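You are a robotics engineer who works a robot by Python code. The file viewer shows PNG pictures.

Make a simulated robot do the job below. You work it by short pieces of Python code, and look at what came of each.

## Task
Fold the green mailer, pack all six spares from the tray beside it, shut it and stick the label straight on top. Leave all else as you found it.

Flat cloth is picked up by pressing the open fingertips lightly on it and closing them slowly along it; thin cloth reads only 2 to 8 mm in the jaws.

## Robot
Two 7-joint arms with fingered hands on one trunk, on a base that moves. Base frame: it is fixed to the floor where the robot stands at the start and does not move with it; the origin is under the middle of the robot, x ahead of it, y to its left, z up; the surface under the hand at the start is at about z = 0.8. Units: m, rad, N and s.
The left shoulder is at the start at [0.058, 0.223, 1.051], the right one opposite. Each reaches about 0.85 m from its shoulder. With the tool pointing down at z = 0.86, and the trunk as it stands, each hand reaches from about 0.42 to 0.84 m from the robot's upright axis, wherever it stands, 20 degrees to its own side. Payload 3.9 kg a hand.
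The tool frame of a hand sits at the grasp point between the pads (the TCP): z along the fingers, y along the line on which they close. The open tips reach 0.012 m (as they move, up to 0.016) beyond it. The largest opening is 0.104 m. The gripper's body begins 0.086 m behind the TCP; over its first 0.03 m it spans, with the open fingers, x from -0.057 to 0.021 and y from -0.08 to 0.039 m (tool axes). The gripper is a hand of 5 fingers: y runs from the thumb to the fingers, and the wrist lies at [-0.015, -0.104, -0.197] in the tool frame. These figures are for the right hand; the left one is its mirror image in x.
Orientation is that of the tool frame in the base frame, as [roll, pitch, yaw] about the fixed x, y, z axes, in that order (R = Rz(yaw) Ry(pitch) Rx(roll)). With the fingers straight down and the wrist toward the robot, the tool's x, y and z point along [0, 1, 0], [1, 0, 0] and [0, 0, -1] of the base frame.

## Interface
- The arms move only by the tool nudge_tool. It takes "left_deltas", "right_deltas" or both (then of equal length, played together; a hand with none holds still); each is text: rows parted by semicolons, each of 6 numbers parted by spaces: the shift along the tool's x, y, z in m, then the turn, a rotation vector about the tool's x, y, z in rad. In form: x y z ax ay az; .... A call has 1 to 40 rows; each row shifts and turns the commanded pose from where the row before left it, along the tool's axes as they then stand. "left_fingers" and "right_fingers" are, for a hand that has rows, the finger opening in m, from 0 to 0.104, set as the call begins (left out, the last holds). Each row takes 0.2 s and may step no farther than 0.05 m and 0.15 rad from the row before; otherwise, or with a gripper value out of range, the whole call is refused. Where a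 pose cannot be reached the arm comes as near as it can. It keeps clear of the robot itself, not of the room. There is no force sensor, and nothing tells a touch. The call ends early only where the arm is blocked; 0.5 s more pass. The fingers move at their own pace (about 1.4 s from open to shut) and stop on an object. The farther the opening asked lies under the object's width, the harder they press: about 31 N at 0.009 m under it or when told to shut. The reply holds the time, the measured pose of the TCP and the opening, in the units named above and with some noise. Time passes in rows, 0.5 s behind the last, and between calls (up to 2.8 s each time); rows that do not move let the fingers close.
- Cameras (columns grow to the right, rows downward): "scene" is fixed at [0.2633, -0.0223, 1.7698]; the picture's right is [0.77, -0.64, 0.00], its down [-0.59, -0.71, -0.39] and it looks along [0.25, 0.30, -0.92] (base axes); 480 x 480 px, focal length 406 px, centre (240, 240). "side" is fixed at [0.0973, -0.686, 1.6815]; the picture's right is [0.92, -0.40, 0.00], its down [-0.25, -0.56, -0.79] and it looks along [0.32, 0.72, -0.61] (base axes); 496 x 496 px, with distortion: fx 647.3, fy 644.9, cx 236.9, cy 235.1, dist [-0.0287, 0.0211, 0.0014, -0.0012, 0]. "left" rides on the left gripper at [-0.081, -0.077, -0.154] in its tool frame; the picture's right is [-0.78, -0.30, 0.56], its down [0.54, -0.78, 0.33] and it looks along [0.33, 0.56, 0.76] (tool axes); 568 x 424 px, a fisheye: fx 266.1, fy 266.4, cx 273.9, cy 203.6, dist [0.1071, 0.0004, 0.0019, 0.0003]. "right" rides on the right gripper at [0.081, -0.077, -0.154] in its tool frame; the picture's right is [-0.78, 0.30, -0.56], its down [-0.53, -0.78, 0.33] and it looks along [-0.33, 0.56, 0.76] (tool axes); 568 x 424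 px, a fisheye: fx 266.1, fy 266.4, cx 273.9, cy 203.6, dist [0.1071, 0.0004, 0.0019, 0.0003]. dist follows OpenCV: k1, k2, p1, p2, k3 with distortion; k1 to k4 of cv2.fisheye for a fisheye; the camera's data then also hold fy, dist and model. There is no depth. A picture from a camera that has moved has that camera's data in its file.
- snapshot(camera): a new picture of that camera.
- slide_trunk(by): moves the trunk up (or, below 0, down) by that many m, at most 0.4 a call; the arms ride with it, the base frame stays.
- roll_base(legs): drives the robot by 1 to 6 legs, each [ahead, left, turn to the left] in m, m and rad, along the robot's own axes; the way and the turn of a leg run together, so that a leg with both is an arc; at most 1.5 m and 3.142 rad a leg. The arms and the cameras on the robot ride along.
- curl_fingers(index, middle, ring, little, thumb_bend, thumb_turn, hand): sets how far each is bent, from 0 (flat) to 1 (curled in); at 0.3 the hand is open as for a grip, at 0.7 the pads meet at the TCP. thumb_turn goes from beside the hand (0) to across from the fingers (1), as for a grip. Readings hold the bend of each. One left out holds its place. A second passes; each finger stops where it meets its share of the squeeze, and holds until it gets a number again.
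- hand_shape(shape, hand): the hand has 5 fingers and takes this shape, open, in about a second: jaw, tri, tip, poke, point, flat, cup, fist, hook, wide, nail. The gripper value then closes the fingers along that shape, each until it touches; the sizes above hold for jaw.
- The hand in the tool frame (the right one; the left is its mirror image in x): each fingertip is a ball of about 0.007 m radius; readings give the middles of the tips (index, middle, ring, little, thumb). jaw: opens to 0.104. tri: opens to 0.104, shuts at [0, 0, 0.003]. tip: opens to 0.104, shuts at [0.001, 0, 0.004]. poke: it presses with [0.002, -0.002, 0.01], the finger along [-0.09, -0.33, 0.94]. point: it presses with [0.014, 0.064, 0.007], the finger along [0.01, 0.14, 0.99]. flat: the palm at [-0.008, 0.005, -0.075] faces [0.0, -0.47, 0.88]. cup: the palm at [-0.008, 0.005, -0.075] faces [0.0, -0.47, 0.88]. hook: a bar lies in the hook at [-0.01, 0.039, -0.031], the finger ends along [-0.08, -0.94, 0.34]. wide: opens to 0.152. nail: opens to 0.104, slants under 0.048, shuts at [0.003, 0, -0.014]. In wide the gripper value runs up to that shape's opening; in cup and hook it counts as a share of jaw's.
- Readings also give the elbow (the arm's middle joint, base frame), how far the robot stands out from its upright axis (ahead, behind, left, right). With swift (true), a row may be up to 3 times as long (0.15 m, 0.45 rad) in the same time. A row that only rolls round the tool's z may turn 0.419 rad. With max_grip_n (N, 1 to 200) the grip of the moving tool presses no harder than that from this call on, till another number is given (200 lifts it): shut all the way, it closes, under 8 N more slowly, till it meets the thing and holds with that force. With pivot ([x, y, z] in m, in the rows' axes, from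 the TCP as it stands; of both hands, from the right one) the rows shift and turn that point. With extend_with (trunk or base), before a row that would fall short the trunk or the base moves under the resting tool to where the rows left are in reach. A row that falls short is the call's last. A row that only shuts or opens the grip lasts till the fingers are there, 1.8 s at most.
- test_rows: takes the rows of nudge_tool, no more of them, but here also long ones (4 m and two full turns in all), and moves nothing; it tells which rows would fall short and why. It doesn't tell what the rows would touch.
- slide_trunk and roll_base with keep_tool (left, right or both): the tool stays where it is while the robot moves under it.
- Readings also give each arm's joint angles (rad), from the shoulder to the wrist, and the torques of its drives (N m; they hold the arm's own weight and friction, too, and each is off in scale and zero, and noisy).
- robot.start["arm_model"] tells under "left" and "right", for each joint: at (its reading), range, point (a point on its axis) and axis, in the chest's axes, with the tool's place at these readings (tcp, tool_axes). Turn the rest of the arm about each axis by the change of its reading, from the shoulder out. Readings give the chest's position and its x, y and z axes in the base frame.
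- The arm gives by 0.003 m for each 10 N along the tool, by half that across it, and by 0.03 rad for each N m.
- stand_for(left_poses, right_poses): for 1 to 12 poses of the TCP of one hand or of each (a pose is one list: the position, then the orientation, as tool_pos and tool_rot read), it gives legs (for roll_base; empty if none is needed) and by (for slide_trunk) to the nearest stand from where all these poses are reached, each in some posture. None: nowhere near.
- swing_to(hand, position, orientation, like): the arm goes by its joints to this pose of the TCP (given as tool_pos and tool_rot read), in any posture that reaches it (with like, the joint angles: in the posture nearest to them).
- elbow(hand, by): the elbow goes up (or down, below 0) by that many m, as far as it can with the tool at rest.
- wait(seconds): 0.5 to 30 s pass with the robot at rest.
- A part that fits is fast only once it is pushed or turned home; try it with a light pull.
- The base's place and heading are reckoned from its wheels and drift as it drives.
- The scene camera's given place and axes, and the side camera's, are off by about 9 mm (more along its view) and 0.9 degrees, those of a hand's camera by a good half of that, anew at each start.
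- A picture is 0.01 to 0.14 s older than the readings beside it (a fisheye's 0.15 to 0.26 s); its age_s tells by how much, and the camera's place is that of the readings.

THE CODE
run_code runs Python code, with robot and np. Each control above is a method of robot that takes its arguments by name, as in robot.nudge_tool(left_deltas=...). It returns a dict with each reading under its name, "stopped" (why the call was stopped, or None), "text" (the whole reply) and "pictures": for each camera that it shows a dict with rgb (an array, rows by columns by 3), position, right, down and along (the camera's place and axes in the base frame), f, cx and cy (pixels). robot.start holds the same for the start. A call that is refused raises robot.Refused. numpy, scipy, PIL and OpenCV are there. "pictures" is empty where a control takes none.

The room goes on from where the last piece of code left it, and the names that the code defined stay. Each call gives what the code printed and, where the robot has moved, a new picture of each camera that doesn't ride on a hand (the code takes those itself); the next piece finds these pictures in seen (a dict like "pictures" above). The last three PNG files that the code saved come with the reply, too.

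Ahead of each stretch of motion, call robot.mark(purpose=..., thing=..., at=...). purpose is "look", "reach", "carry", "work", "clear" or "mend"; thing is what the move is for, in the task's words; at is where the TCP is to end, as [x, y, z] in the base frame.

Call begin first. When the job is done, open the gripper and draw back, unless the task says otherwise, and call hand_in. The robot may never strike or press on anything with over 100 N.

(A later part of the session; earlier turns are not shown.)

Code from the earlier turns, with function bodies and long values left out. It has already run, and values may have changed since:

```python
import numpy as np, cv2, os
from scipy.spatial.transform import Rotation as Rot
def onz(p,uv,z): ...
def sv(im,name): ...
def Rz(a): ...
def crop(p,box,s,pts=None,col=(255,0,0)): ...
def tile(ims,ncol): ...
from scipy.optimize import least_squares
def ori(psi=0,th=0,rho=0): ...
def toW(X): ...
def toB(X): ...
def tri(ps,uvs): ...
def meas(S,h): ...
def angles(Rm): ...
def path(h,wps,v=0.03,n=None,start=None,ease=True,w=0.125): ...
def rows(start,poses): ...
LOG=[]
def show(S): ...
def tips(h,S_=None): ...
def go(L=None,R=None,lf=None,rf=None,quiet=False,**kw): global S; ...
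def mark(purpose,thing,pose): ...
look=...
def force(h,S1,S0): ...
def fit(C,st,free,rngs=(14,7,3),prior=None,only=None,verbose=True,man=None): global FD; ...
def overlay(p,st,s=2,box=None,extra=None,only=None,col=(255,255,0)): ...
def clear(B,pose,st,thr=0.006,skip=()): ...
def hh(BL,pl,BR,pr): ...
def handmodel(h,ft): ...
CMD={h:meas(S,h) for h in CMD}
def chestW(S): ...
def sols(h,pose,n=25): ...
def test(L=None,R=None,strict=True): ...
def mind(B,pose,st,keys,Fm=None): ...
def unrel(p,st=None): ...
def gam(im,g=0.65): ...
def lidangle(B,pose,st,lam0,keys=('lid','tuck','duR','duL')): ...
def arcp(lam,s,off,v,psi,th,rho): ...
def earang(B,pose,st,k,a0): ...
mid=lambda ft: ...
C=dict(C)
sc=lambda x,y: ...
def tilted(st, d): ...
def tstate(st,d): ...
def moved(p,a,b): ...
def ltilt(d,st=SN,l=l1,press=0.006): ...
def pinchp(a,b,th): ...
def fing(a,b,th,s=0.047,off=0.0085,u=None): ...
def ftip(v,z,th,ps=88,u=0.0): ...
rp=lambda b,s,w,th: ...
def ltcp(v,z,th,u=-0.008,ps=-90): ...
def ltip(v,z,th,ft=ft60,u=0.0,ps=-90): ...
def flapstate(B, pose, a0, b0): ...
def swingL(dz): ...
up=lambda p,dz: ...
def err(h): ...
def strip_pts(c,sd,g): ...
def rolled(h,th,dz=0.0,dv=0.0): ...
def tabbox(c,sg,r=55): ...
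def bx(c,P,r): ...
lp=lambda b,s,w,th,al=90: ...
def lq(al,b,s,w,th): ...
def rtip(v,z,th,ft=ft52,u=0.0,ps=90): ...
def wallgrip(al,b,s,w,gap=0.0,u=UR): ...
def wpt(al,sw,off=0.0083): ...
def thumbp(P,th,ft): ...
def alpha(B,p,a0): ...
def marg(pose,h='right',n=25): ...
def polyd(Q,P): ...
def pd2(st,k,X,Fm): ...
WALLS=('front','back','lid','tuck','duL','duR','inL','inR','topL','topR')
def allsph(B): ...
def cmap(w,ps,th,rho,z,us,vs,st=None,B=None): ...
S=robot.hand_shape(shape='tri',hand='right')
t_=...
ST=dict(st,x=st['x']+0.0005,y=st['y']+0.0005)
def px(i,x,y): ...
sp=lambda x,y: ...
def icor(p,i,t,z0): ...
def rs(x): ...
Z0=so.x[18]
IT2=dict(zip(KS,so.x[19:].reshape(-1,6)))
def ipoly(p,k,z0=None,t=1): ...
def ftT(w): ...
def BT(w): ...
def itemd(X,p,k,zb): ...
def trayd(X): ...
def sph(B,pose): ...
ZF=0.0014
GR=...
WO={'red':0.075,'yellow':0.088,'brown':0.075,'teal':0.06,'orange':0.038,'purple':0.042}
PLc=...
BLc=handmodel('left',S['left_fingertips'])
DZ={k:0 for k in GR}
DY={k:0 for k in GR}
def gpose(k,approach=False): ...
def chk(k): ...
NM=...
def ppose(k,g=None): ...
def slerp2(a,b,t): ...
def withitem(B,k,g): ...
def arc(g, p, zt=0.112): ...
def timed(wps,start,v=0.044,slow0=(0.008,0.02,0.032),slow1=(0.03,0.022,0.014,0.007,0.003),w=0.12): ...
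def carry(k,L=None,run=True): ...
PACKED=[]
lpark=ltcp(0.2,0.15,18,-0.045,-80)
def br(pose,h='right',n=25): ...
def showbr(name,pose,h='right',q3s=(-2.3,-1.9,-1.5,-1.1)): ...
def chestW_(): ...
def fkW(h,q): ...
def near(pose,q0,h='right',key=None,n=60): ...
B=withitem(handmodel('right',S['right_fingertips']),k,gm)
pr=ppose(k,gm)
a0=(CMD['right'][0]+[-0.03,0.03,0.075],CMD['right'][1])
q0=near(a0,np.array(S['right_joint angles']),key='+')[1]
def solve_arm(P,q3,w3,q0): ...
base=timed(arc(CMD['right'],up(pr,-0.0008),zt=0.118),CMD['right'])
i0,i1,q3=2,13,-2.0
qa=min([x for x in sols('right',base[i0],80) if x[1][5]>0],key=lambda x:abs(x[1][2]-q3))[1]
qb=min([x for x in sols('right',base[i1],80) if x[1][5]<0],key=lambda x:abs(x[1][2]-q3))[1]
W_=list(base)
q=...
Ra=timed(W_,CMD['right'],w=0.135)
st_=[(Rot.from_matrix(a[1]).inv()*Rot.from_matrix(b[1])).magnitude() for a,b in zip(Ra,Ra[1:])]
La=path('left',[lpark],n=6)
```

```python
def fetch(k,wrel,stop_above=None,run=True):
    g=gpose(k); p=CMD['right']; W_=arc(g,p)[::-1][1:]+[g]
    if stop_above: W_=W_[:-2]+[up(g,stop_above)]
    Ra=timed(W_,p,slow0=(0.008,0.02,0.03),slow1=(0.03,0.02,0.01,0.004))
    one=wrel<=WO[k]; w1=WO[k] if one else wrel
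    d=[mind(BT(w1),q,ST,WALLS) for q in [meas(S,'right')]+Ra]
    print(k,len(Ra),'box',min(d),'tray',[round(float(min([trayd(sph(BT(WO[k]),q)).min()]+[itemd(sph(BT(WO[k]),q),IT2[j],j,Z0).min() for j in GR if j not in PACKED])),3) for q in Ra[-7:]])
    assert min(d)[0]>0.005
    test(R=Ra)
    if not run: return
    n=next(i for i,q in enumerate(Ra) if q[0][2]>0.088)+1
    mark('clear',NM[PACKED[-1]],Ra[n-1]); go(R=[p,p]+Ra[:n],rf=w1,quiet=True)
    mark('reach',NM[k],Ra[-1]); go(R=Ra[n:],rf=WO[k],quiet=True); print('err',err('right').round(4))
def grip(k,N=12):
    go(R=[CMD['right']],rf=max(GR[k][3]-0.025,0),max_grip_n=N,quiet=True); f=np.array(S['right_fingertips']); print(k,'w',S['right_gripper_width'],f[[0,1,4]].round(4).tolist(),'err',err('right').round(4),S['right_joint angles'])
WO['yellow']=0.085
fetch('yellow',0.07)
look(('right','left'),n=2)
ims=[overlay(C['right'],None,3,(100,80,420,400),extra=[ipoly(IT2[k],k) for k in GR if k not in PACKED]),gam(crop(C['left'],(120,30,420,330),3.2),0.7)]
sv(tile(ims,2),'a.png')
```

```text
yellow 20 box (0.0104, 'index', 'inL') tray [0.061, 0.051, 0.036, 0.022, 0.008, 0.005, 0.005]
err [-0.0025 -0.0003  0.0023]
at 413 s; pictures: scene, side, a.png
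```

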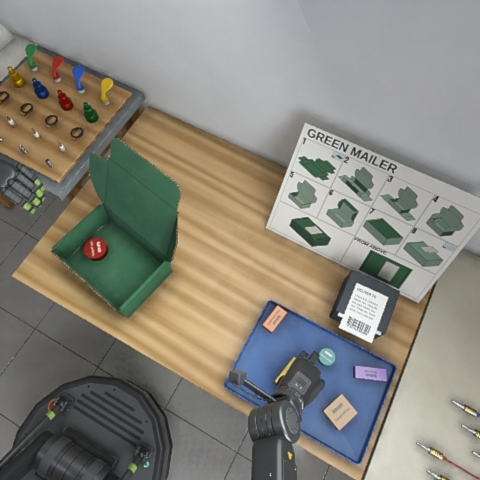

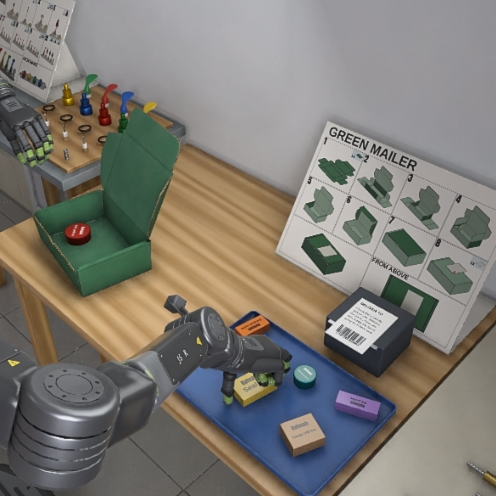

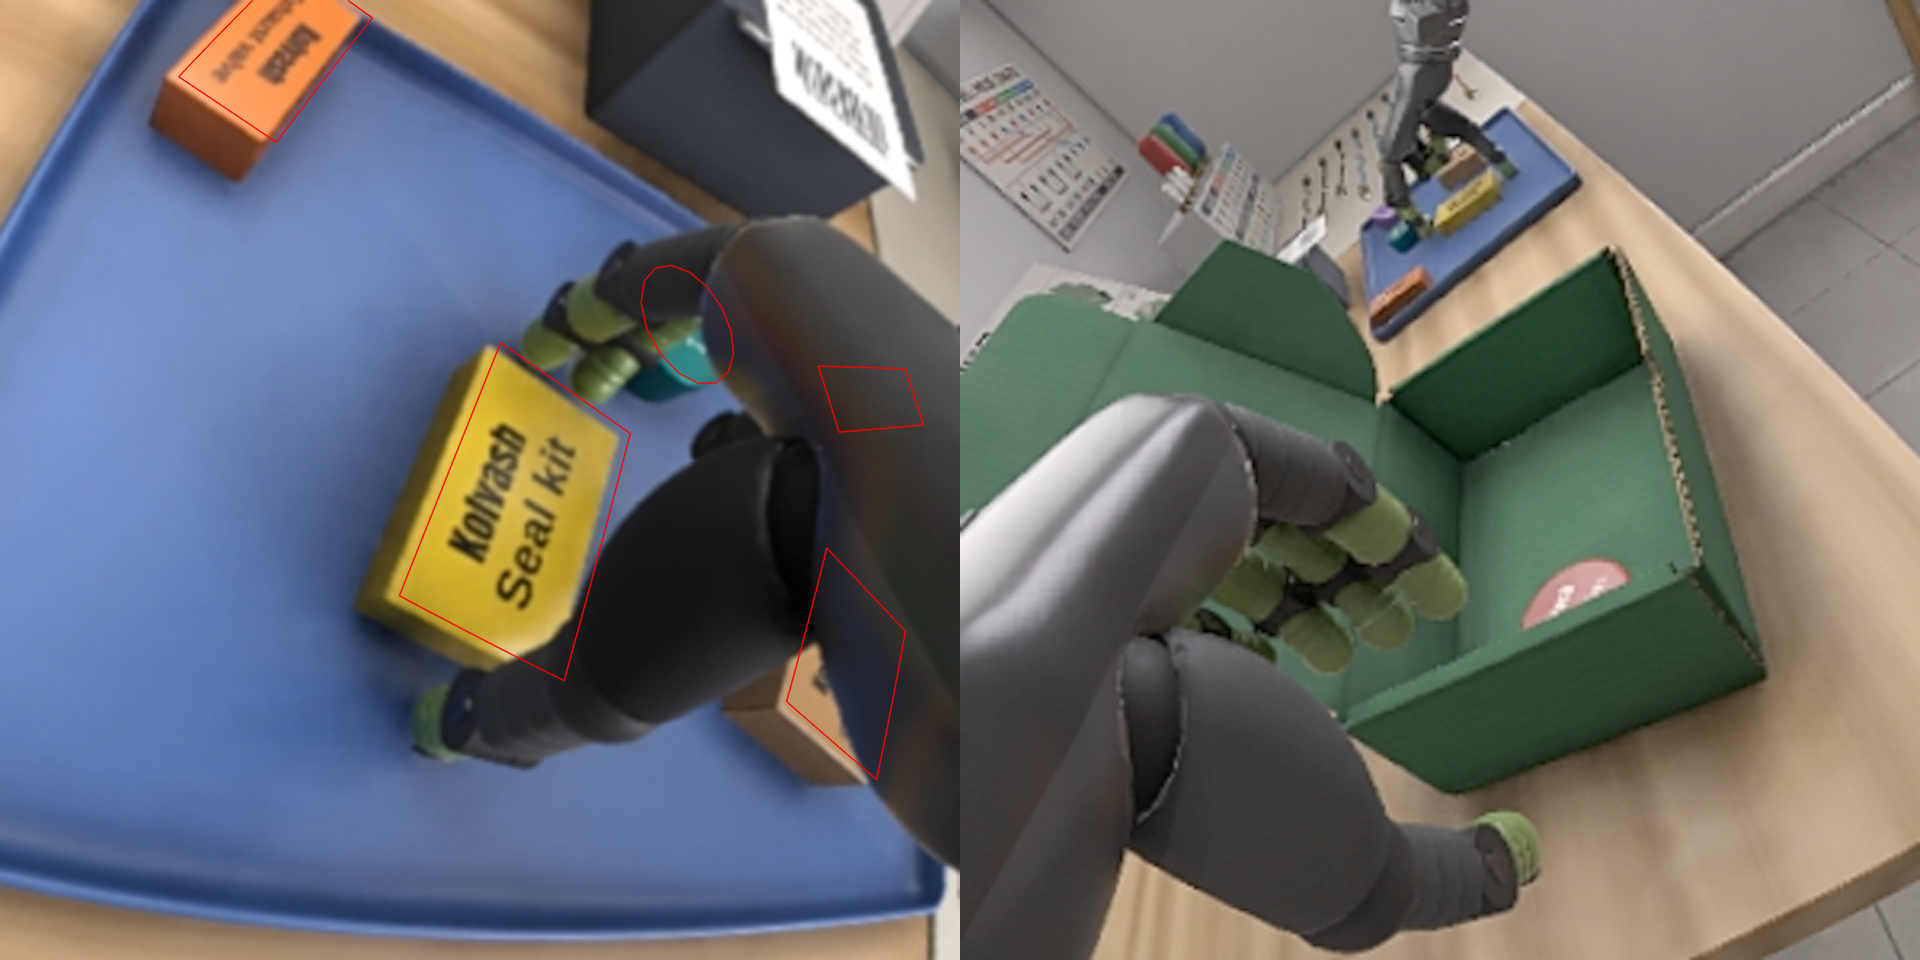

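```python
CT2=dict(C)
def grip(k,N=12,dz=-0.0012):
    go(R=[up(CMD['right'],dz)],rf=max(GR[k][3]-0.025,0),max_grip_n=N,quiet=True); f=np.array(S['right_fingertips']); print(k,'w',S['right_gripper_width'],f[[0,1,4]].round(4).tolist(),'err',err('right').round(4),S['right_joint angles'])
    assert abs(S['right_gripper_width']-GR[k][3])<0.013
mark('reach',NM['yellow'],CMD['right']); grip('yellow')
PLc['yellow']=(-0.003,0.005,0,ZF)
carry('yellow')
look(('left','right'),n=2); sv(tile([gam(crop(C['left'],(120,30,420,330),3.2),0.7),gam(crop(C['right'],(100,60,420,380),3),0.7)],2),'a.png')
```

```text
yellow w 0.0665 [[0.0091, 0.0372, 0.004], [-0.0086, 0.0369, 0.004], [-0.0001, -0.0439, 0.0034]] err [-0.0019  0.0005  0.0032] [1.243, 1.311, -1.691, 1.682, 0.752, -0.651, 1.066]
yellow 20 box (0.016, 'thumb', 'front') left (0.052, 'index', 'cam') tray [0.017, 0.031, 0.053, 0.045, 0.056, 0.064]
err [-0.0003  0.0002  0.0006] w 0.0659
at 418 s; pictures: scene, side, a.png
```

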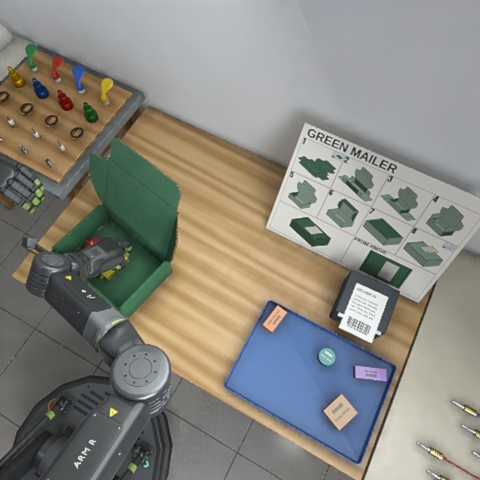

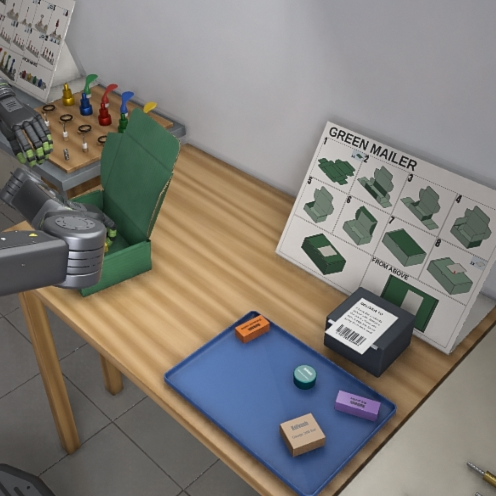

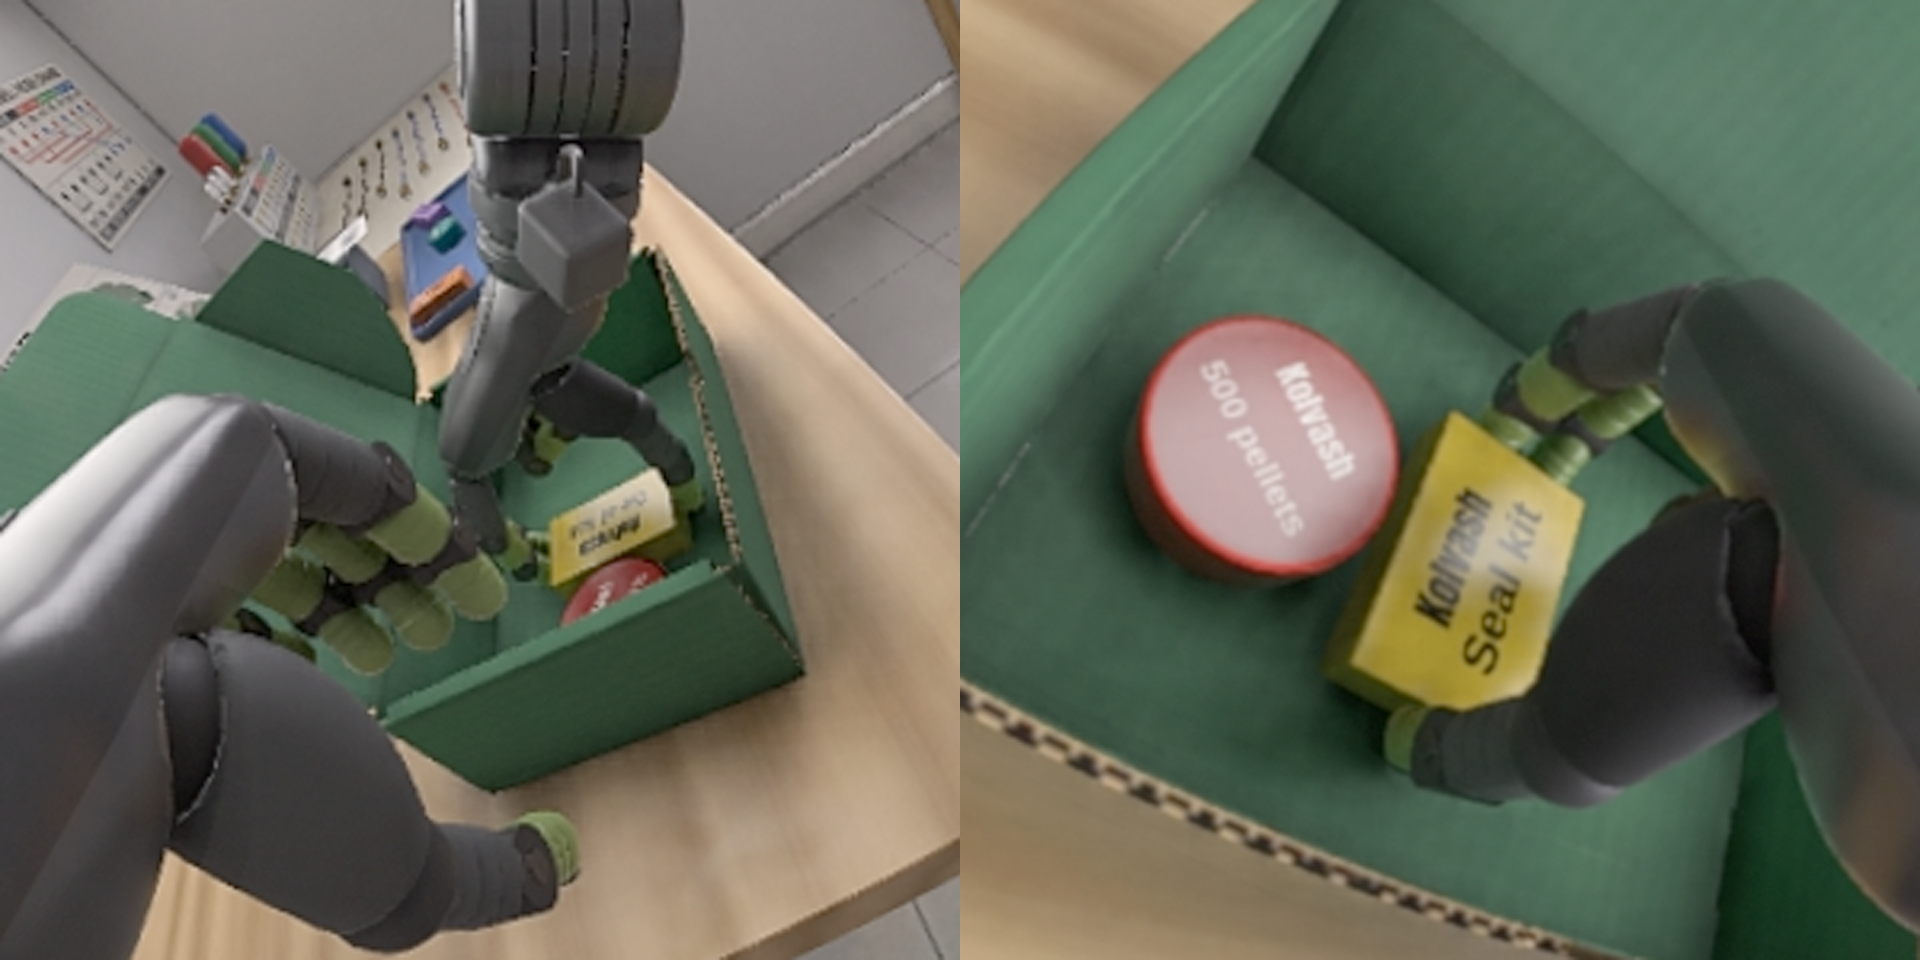

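```python
def rz(c,x,y,s,o,z): return unrel(toW(onz(C[c],np.array([[x/s-.5+o[0],y/s-.5+o[1]]]),toB([0,0,z])[0][2]))[0])
for xy in[(1270,445)]: print('red',rz('right',xy[0]-960,xy[1],3,(100,60),ZF+0.0195).round(4))
for xy in[(1451,412),(1585,502),(1350,663)]: print('yel',rz('right',xy[0]-960,xy[1],3,(100,60),ZF+0.0171).round(4))
st=fit(C,dict(ST),['x','y','yaw','back','front','lid'],rngs=(8,5,3),prior={'back':3,'front':3,'x':0.005},only=('base','front','back','lid','tuck','duL','duR','outL','outR'))
WO['brown']=0.08
fetch('brown',0.08)
look(('right',),n=2); CT3=dict(C)
sv(overlay(C['right'],None,3,(100,60,480,400),extra=[ipoly(IT2[k],k) for k in GR if k not in PACKED]),'a.png')
```

```text
red [-0.0089  0.0642  0.0209]
yel [0.0271 0.0287 0.0185]
yel [ 0.0279 -0.0165  0.0185]
yel [-0.0407  0.0288  0.0185]
fit {'left': 83, 'right': 40} med 0.2 x=-32.0(1.0) y=69.8(0.9) yaw=-11.0(0.2) back=86.2(0.9) front=84.9(0.8) lid=-23.5(1.1)
brown 22 box (0.013, 'thumb', 'front') tray [0.061, 0.05, 0.029, 0.019, 0.01, 0.01, 0.009]
err [-0.0014  0.001   0.0016]
at 426 s; pictures: scene, side, a.png
```

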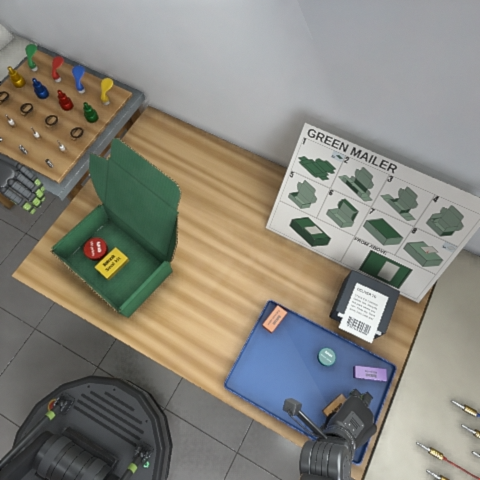

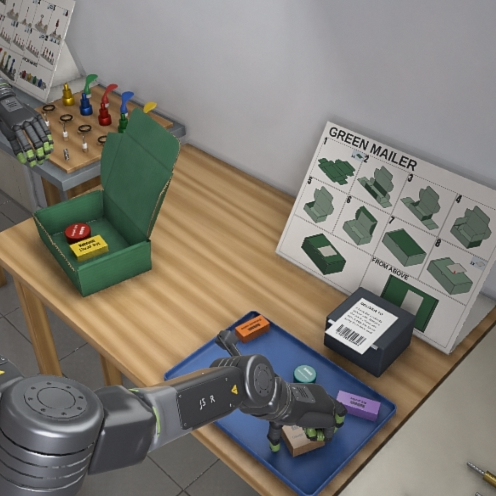

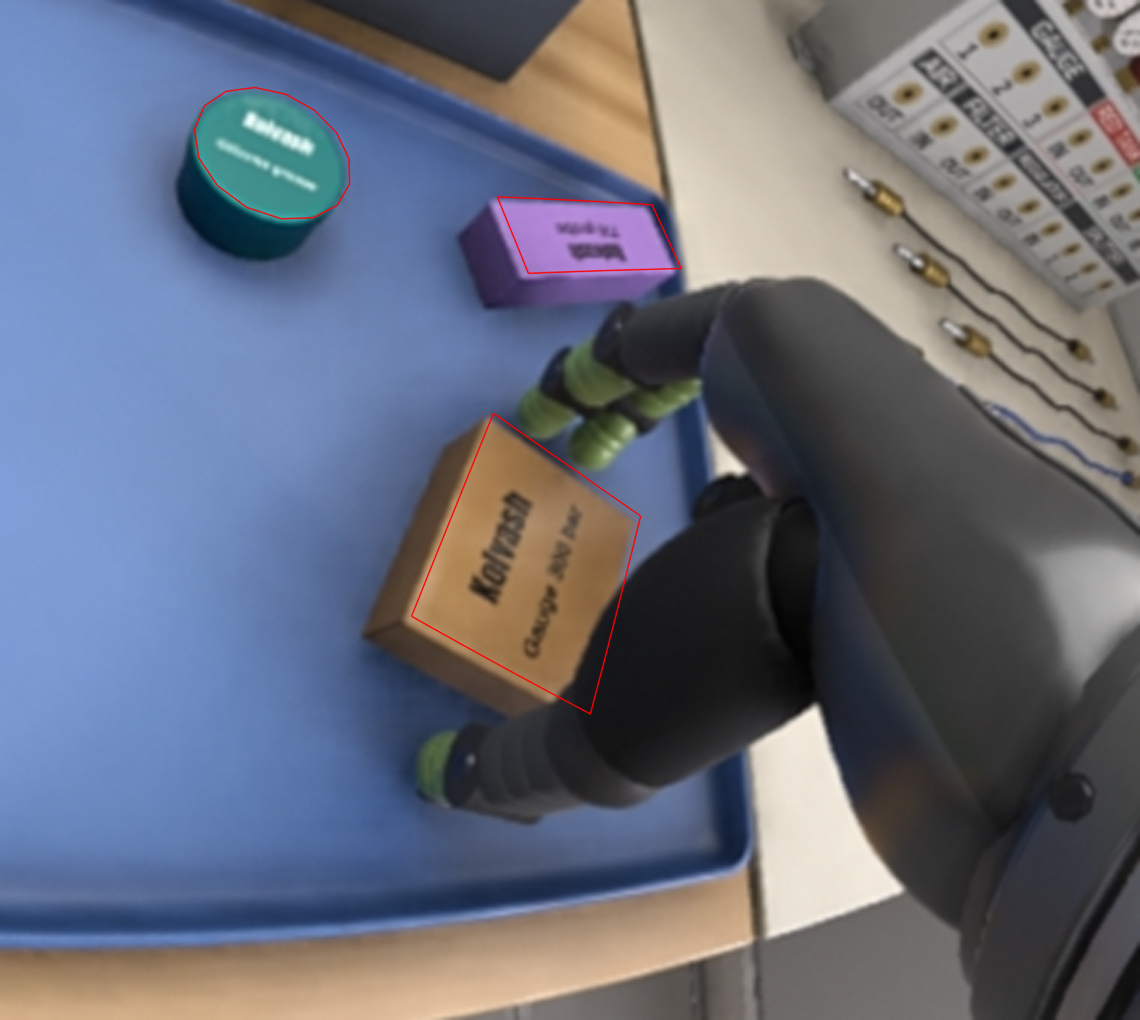

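```python
mark('reach',NM['brown'],CMD['right']); grip('brown',dz=-0.0005)
PLc['brown']=(-0.002,-0.0495,4,ZF)
carry('brown')
look(('left','right'),n=2); sv(tile([gam(crop(C['left'],(120,30,420,330),3.2),0.7),gam(crop(C['right'],(100,60,420,380),3),0.7)],2),'a.png')
```

```text
brown w 0.0493 [[0.0078, 0.0314, 0.0029], [-0.0086, 0.0301, 0.0037], [0.0001, -0.0351, 0.0034]] err [-0.0011  0.001   0.0017] [1.204, 1.391, -1.674, 1.449, 0.956, -0.531, 0.901]
brown 21 box (0.0087, 'little', 'inR') left (0.107, 'index', 'cam') tray [0.031, 0.038, 0.05, 0.053, 0.066, 0.073]
err [-0.0015  0.0025  0.0062] w 0.0492
at 432 s; pictures: scene, side, a.png
```

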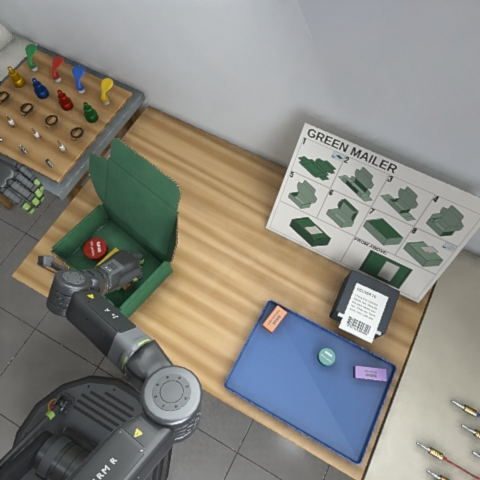

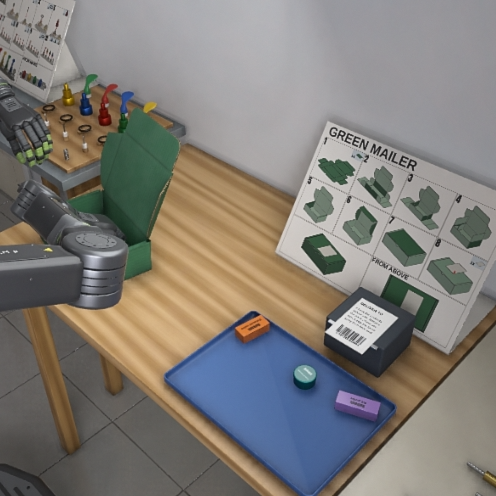

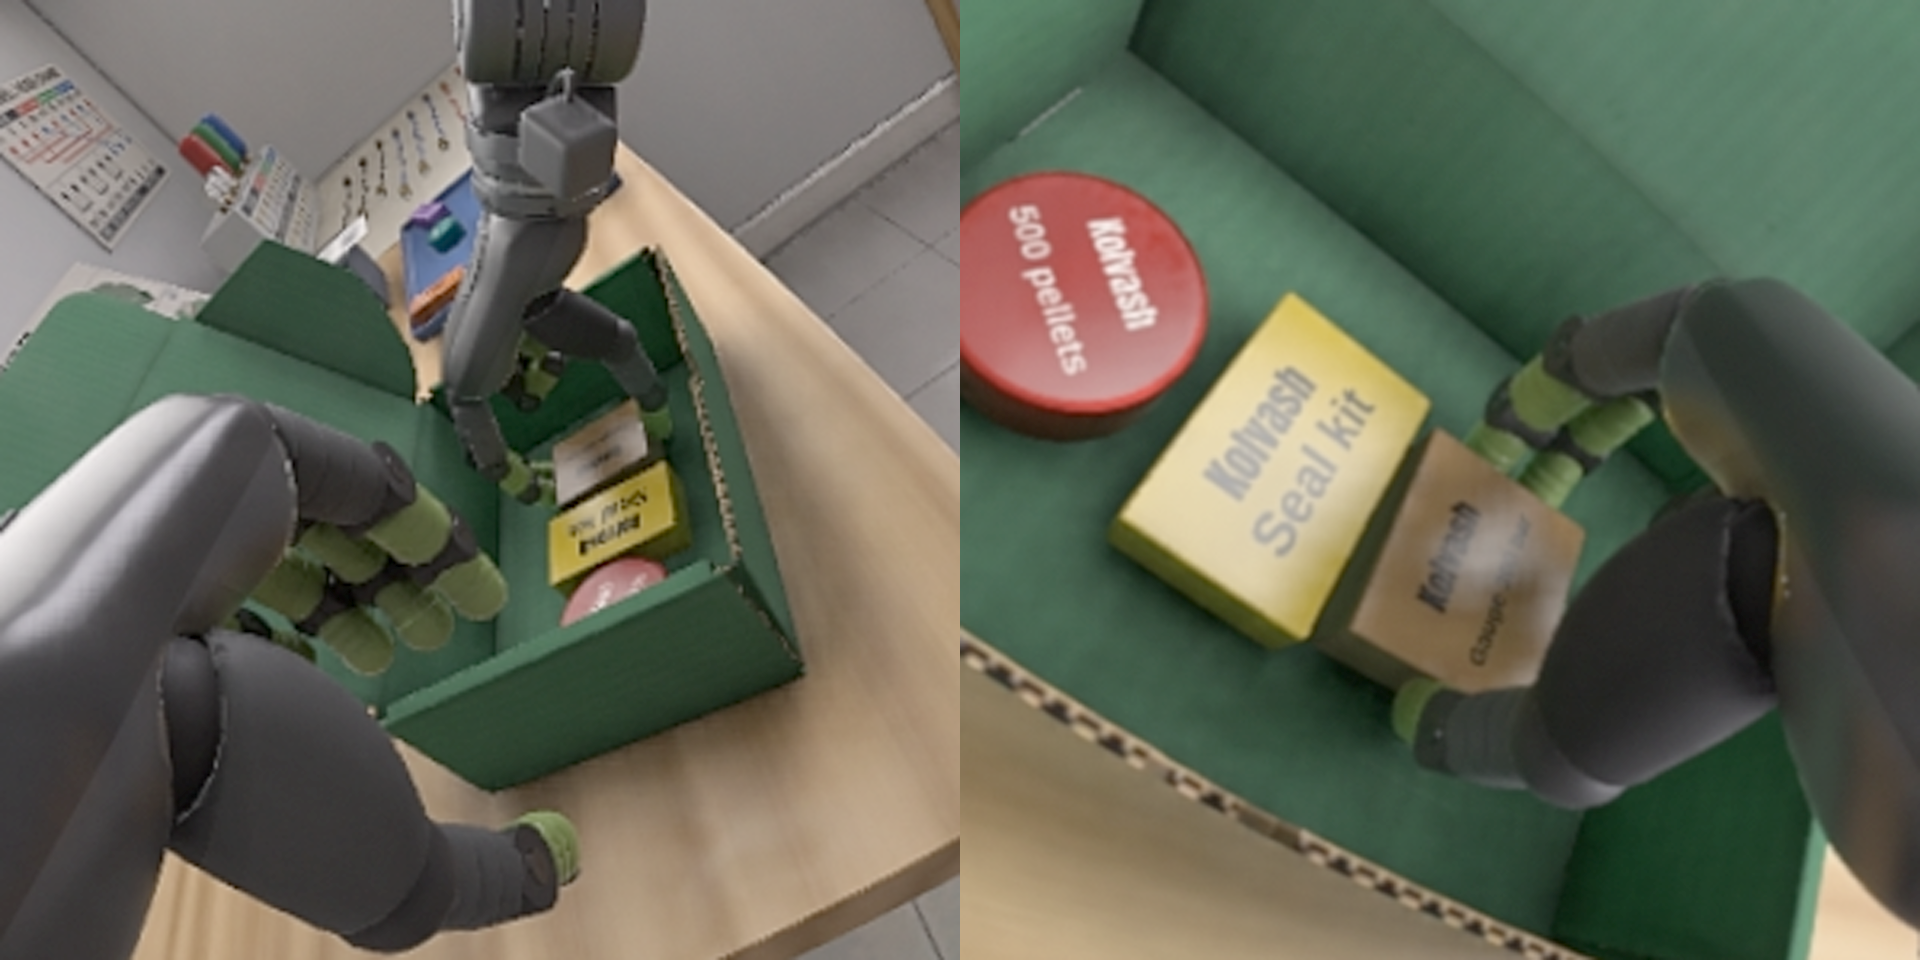

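```python
show(S); print([ (l['time'],l['right_joint torques']) for l in LOG[-9:]])
a=np.array([[ (1435-960)/3-.5+100,428/3-.5+60],[(1351-960)/3-.5+100,627/3-.5+60],[(1583-960)/3-.5+100,527/3-.5+60]])
sv(tile([gam(crop(C['left'],(270,130,350,210),12),0.7),gam(crop(C['right'],(190,170,340,320),6.4),0.7)],2),'a.png')
B=handmodel('right',S['right_fingertips']); print(clear(B,meas(S,'right'),ST,0.02)); print(unrel(tips('right')).round(4))
```

```text
t 431.6 stopped None chest [-0.571  0.017  0.391] [-0.305, 0.086]
left [-0.0391  0.2783  0.1522] [-91.3  18.1  -0.1] err mm [-2.   1.2  2.2] mrad [-1.  1. -1.] w 0.049 jaw [0.51, 0.51, 0.5, 0.51, 0.51, 1.0] 
   q [1.133, 0.824, -0.974, 1.108, 2.135, -1.491, -1.429] tau [15.21, 4.05, 6.24, 2.06, 0.97, 0.03, -0.04] elb [-0.32  0.47  0.3 ]
right [-0.0466  0.0273  0.0212] [-7.3  2.   0.1] err mm [-1.5  2.5  6.2] mrad [ 2. -1.  0.] w 0.0492 tri [0.52, 0.52, 1.0, 1.0, 0.51, 1.0] 
   q [1.234, 0.243, -1.665, 1.583, 0.52, -1.407, 1.644] tau [14.18, -1.04, 3.26, 0.85, -0.05, 0.1, -0.02] elb [-0.23 -0.27  0.27]
[(405.0, [18.81, -2.04, 5.03, 1.5, -0.72, 0.12, 0.11]), (408.4, [18.62, -1.47, 5.98, 1.34, -0.81, 0.21, 0.05]), (412.7, [11.8, 4.9, 5.82, 0.36, -0.47, 0.41, 0.1]), (413.4, [12.78, 4.01, 5.71, 0.07, -0.35, 0.4, -0.01]), (418.4, [17.94, -1.71, 5.19, 2.22, -0.88, -0.07, 0.09]), (421.0, [18.9, -1.57, 6.0, 1.33, -0.75, -0.03, 0.01]), (425.5, [11.13, 5.92, 6.11, -0.23, -0.44, 0.48, 0.12]), (427.1, [11.6, 5.16, 5.41, -0.22, -0.3, 0.49, -0.06]), (431.6, [14.18, -1.04, 3.26, 0.85, -0.05, 0.1, -0.02])]
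['index_tip/table 12', 'index_tip/base 10', 'index/base 18', 'middle_tip/table 12', 'middle_tip/base 10', 'middle/table 19', 'middle/base 16', 'little/feR 17', 'little/beR 19', 'little/outR 18', 'little/topR 13', 'little/inR 12', 'thumb_tip/table 10', 'thumb_tip/base 7', 'palm/topR 19', 'palm/inR 19']
[[ 0.0246 -0.0364  0.0187]
 [ 0.0269 -0.0519  0.0184]
 [-0.0099 -0.0728  0.0866]
 [-0.0103 -0.0843  0.0904]
 [-0.0402 -0.0482  0.0166]]
at 432 s; pictures: a.png
```

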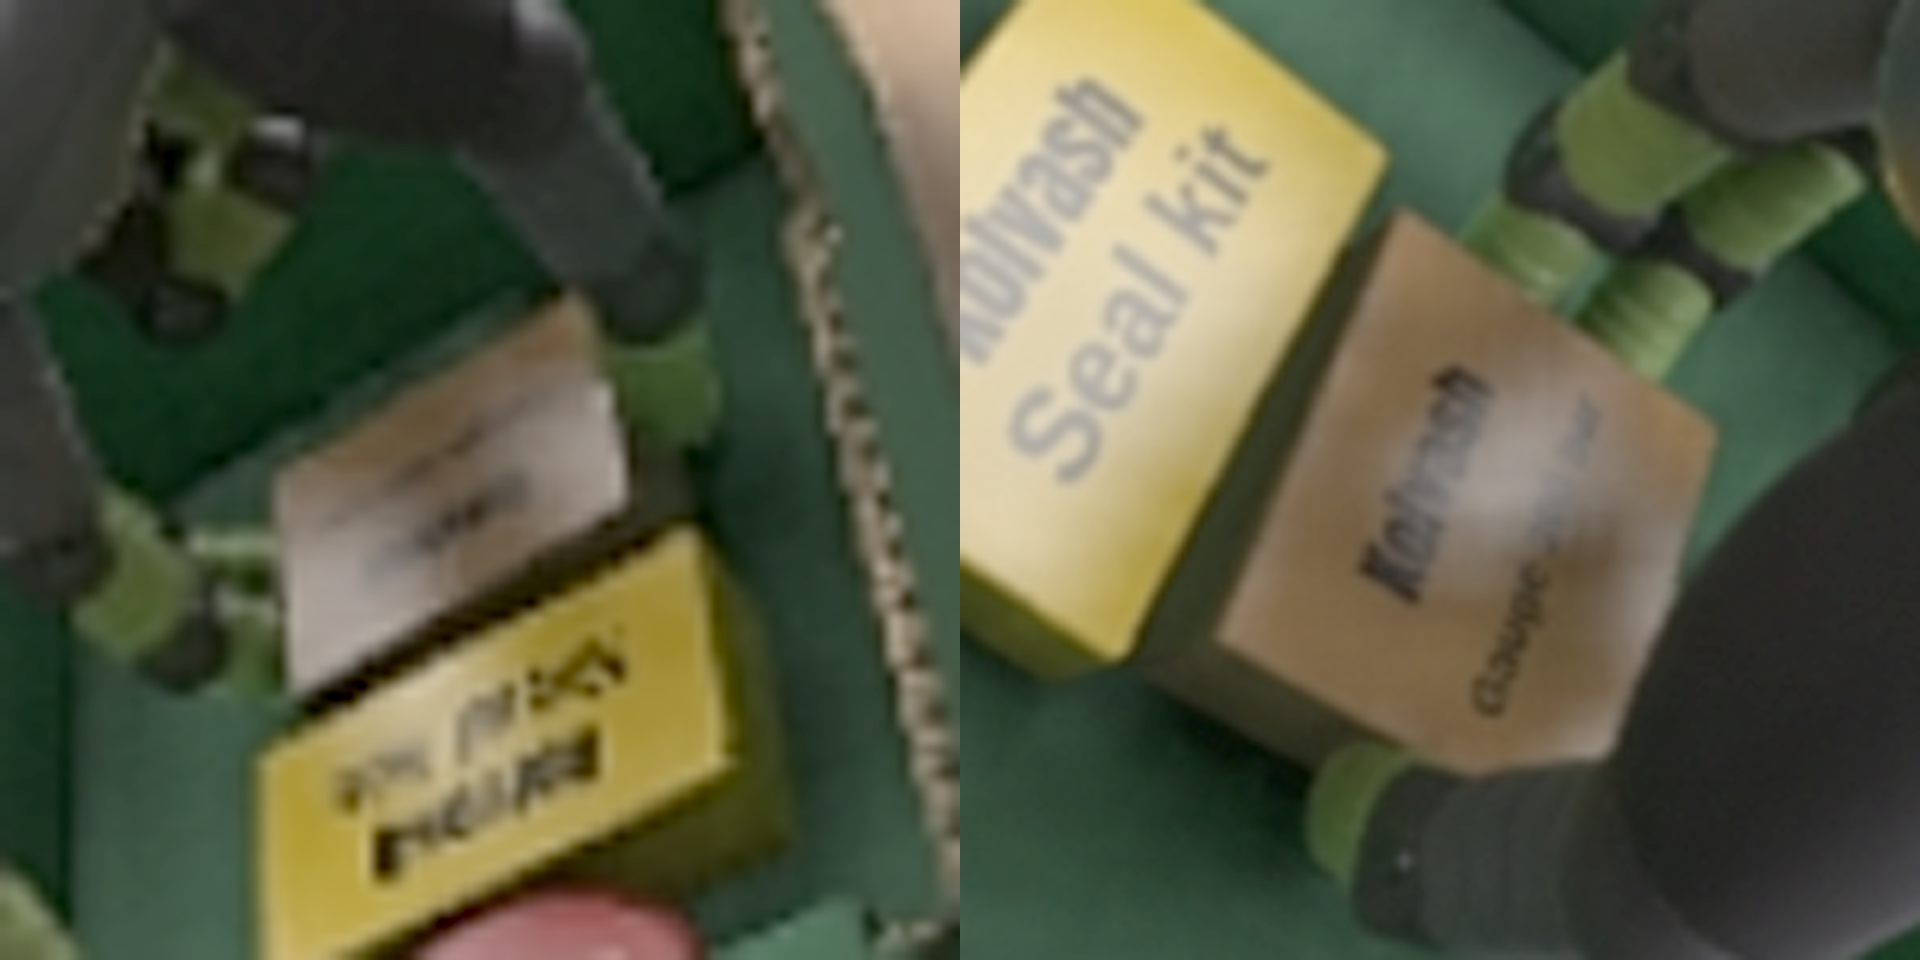

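```python
lp_=lambda x,y:np.array([[x/12-.5+270,y/12-.5+130]]); rp_=lambda x,y:np.array([[(x-960)/6.4-.5+190,y/6.4-.5+170]])
for nm,a,b in[('brown back-left',(290,700),(1400,208)),('brown front-left',(632,497),(1217,638)),('brown back-right',(273,480),(1719,437)),('yellow back-right',(257,762),(1392,160)),('yellow front-right',(700,528),(1128,658))]:
    X,e=tri([C['left'],C['right']],[lp_(*a),rp_(*b)]); print(nm,unrel(toW(X)[0]).round(4),e)
print(force('right',S,LOG[-5]),force('right',S,LOG[-4]))
```

```text
brown back-left [ 0.0176 -0.0193  0.0251] [0.4, 0.4]
brown front-left [-0.0377 -0.0219  0.026 ] [0.4, 0.4]
brown back-right [ 0.0188 -0.0683  0.0255] [0.4, 0.4]
yellow back-right [ 0.027  -0.0175  0.0194] [0.7, 0.7]
yellow front-right [-0.0431 -0.0166  0.0205] [1.3, 1.3]
[ 1.5  0.8 -9. ] [ 0.7  0.9 -8.7]
at 432 s; pictures: none, as the robot has not moved
```

```python
CMD0=CMD['right']
GR['orange']=(79.9,5,-7,0.0278); DZ['orange']=0.001; DY['orange']=-0.002; WO['orange']=0.038
IT2['orange'][:2]+=[-0.0005,0.0005]; DX={k:0 for k in GR}; DX['orange']=-0.006
def gpose(k):
    ps,th,rho,w=GR[k]; Rm=ori(ps,th,rho); low=(ftT(w)[[0,1,4]]@Rm.T)[:,2].min()
    return (np.r_[IT2[k][:2]-(Rm@[0,0,0.003])[:2],Z0+0.0095-low+DZ[k]]+Rz(np.radians(ps))@[DY[k],DX[k],0],Rm)
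print(chk('orange'))
fetch('orange',0.066,stop_above=0.028)
show(S)
look(('right','left','scene','side'),n=3); CT4=dict(C)
g=gpose('orange'); tp=tips('right')[[0,1,4]]
ex=[ipoly(IT2['orange'],'orange',t=t) for t in(0,1)]+[p+[0,0,-0.028]+0.007*np.c_[np.cos(t_),np.sin(t_),0*t_] for p in tp]+[[(-0.05,-0.3065,0.014),(0.071,-0.3065,0.014),(0.071,-0.4,0.014),(0.071,-0.3065,0.014)]]
sv(tile([gam(crop(C['right'],(190,130,380,320),5.2),0.8),overlay(C['right'],None,5.2,(190,130,380,320),extra=ex)],2),'a.png')
```

```text
('rim -0.0016', 'self 0.0012', 'm 0.40', array([0.012 , 0.0137, 0.0105]))
orange 19 box (0.0104, 'little', 'inR') tray [0.076, 0.059, 0.042, 0.031, 0.02, 0.017, 0.016]
err [-0.0009  0.0006  0.0004]
t 438.9 stopped None chest [-0.569  0.015  0.389] [-0.305, 0.086]
left [-0.0373  0.2765  0.1509] [-91.3  18.1  -0.2] err mm [-0.2 -0.6  0.9] mrad [-1.  3. -1.] w 0.049 jaw [0.51, 0.51, 0.5, 0.51, 0.51, 1.0] 
   q [1.133, 0.827, -0.972, 1.115, 2.136, -1.491, -1.426] tau [14.78, 4.13, 6.54, 2.41, 1.01, 0.13, 0.03] elb [-0.32  0.47  0.29]
right [ 0.0383 -0.3427  0.0465] [79.7  4.6 -6.9] err mm [-0.9  0.6  0.4] mrad [-6.  3. -4.] w 0.0389 tri [0.55, 0.56, 0.95, 0.96, 0.56, 1.0] 
   q [1.276, 0.73, -1.421, 0.623, 2.248, -1.251, -1.752] tau [18.98, 3.61, 3.91, 0.83, 0.76, 0.14, 0.15] elb [-0.28 -0.41  0.31]
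at 439 s; pictures: scene, side, a.png
```

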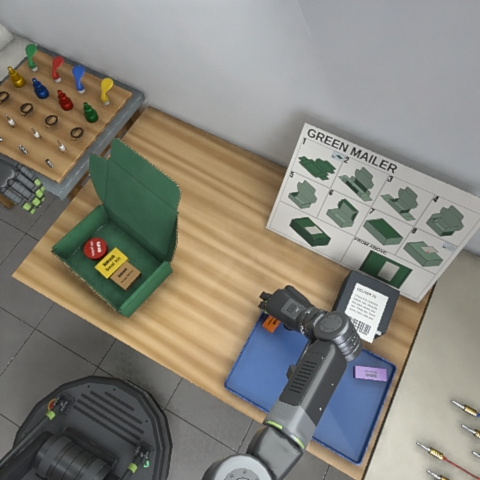

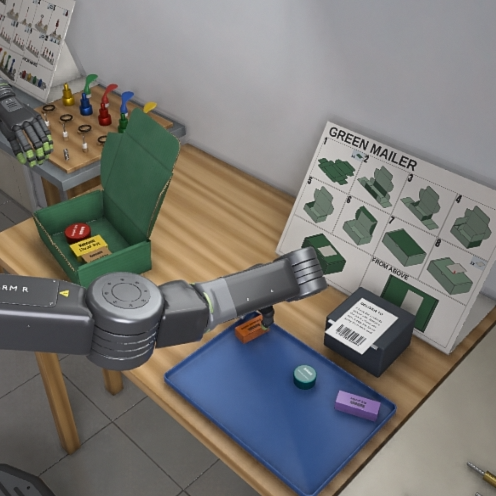

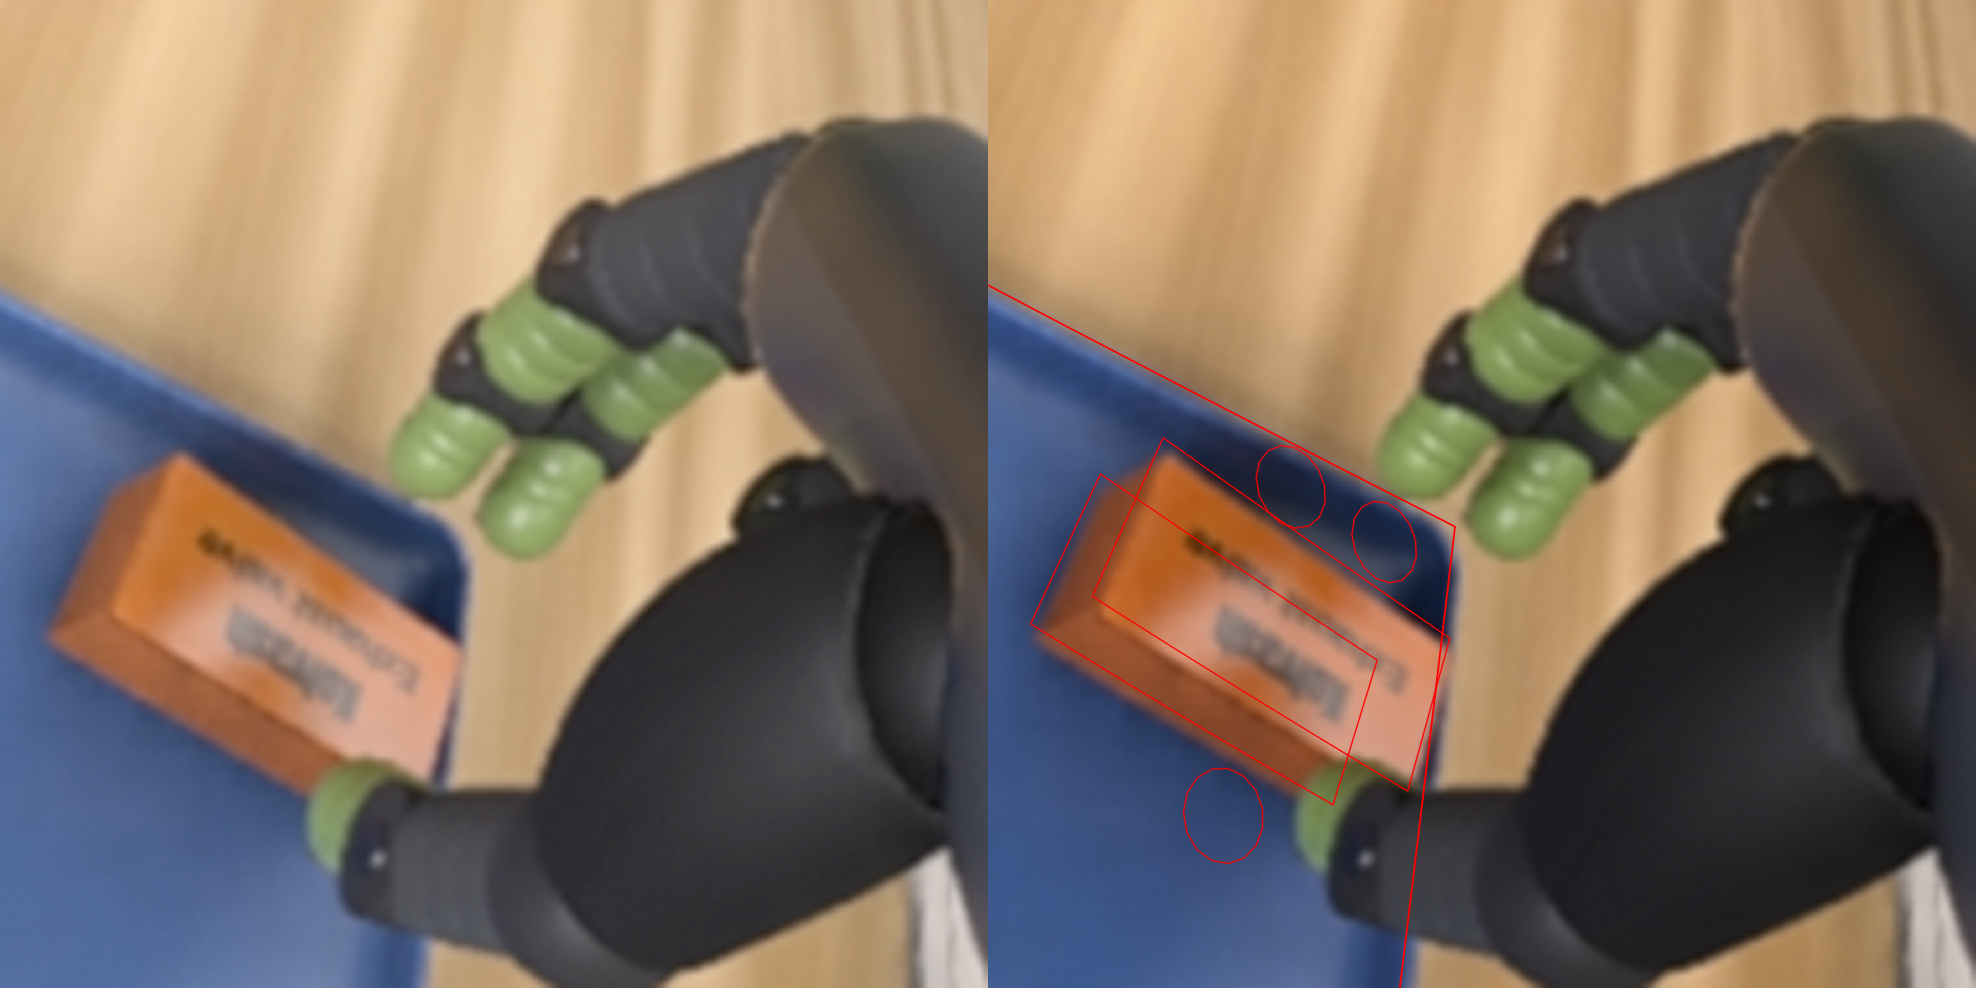

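```python
IT2['orange'][:2]+=[0.0008,-0.002]; g=gpose('orange')
Ra=path('right',[up(g,0.012),g],n=4)
test(R=Ra); mark('reach',NM['orange'],g); go(R=Ra,quiet=True); print(err('right').round(4),tips('right')[[0,1,4]].round(4))
grip('orange',dz=-0.0003); print(tips('right')[[0,1,4]].round(4))
look(('right',),n=2); sv(gam(crop(C['right'],(190,130,380,320),5.2),0.8),'a.png')
```

```text
[-0.0002 -0.0012  0.0015] [[ 0.0364 -0.3183  0.0159]
 [ 0.054  -0.3222  0.0197]
 [ 0.0362 -0.3727  0.0141]]
orange w 0.0247 [[0.0096, 0.0188, 0.0039], [-0.0076, 0.0202, 0.0042], [0.0003, -0.0192, 0.003]] err [-0.0001 -0.0011  0.0016] [1.23, 0.667, -1.393, 0.497, 2.251, -1.265, -1.834]
[[ 0.0343 -0.3259  0.0159]
 [ 0.0514 -0.3278  0.0178]
 [ 0.0365 -0.365   0.0148]]
at 442 s; pictures: scene, side, a.png
```

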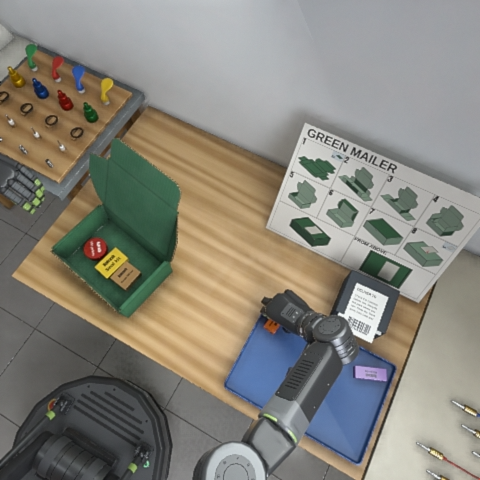

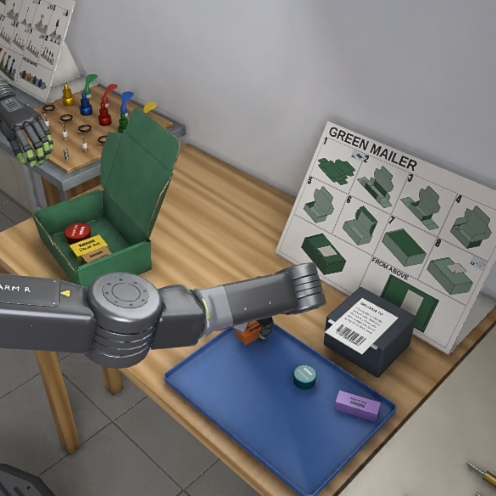

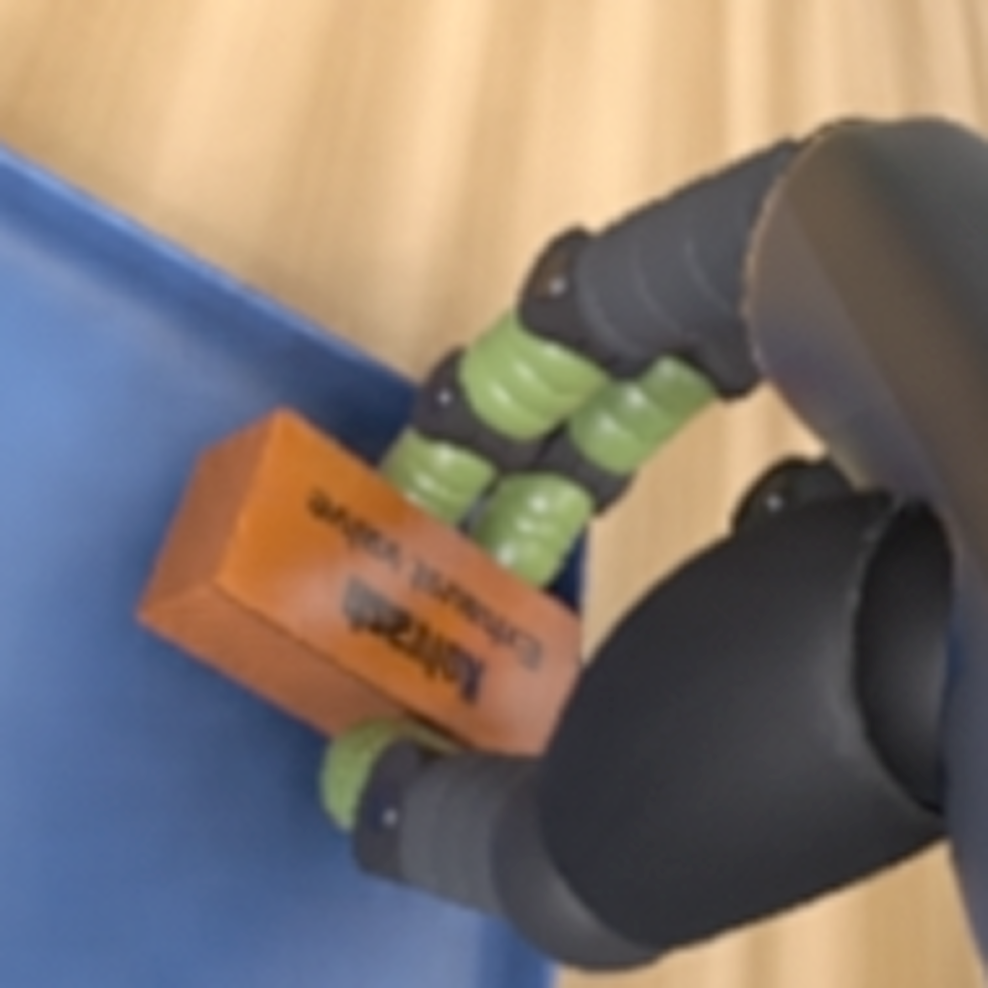

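```python
IT2['orange'][1]=-0.3445
PLc['orange']=(-0.005,0.008,90,ZF+0.0171+0.0008)
carry('orange')
look(('left','right'),n=2); sv(tile([gam(crop(C['left'],(120,30,420,330),3.2),0.7),gam(crop(C['right'],(100,60,420,380),3),0.7)],2),'a.png')
```

```text
orange 18 box (0.0222, 'item', 'topR') left (0.111, 'middle', 'index') tray [-0.001, 0.014, 0.035, 0.05, 0.071, 0.084]
err [-0.0024  0.0004 -0.0017] w 0.0028
at 446 s; pictures: scene, side, a.png
```

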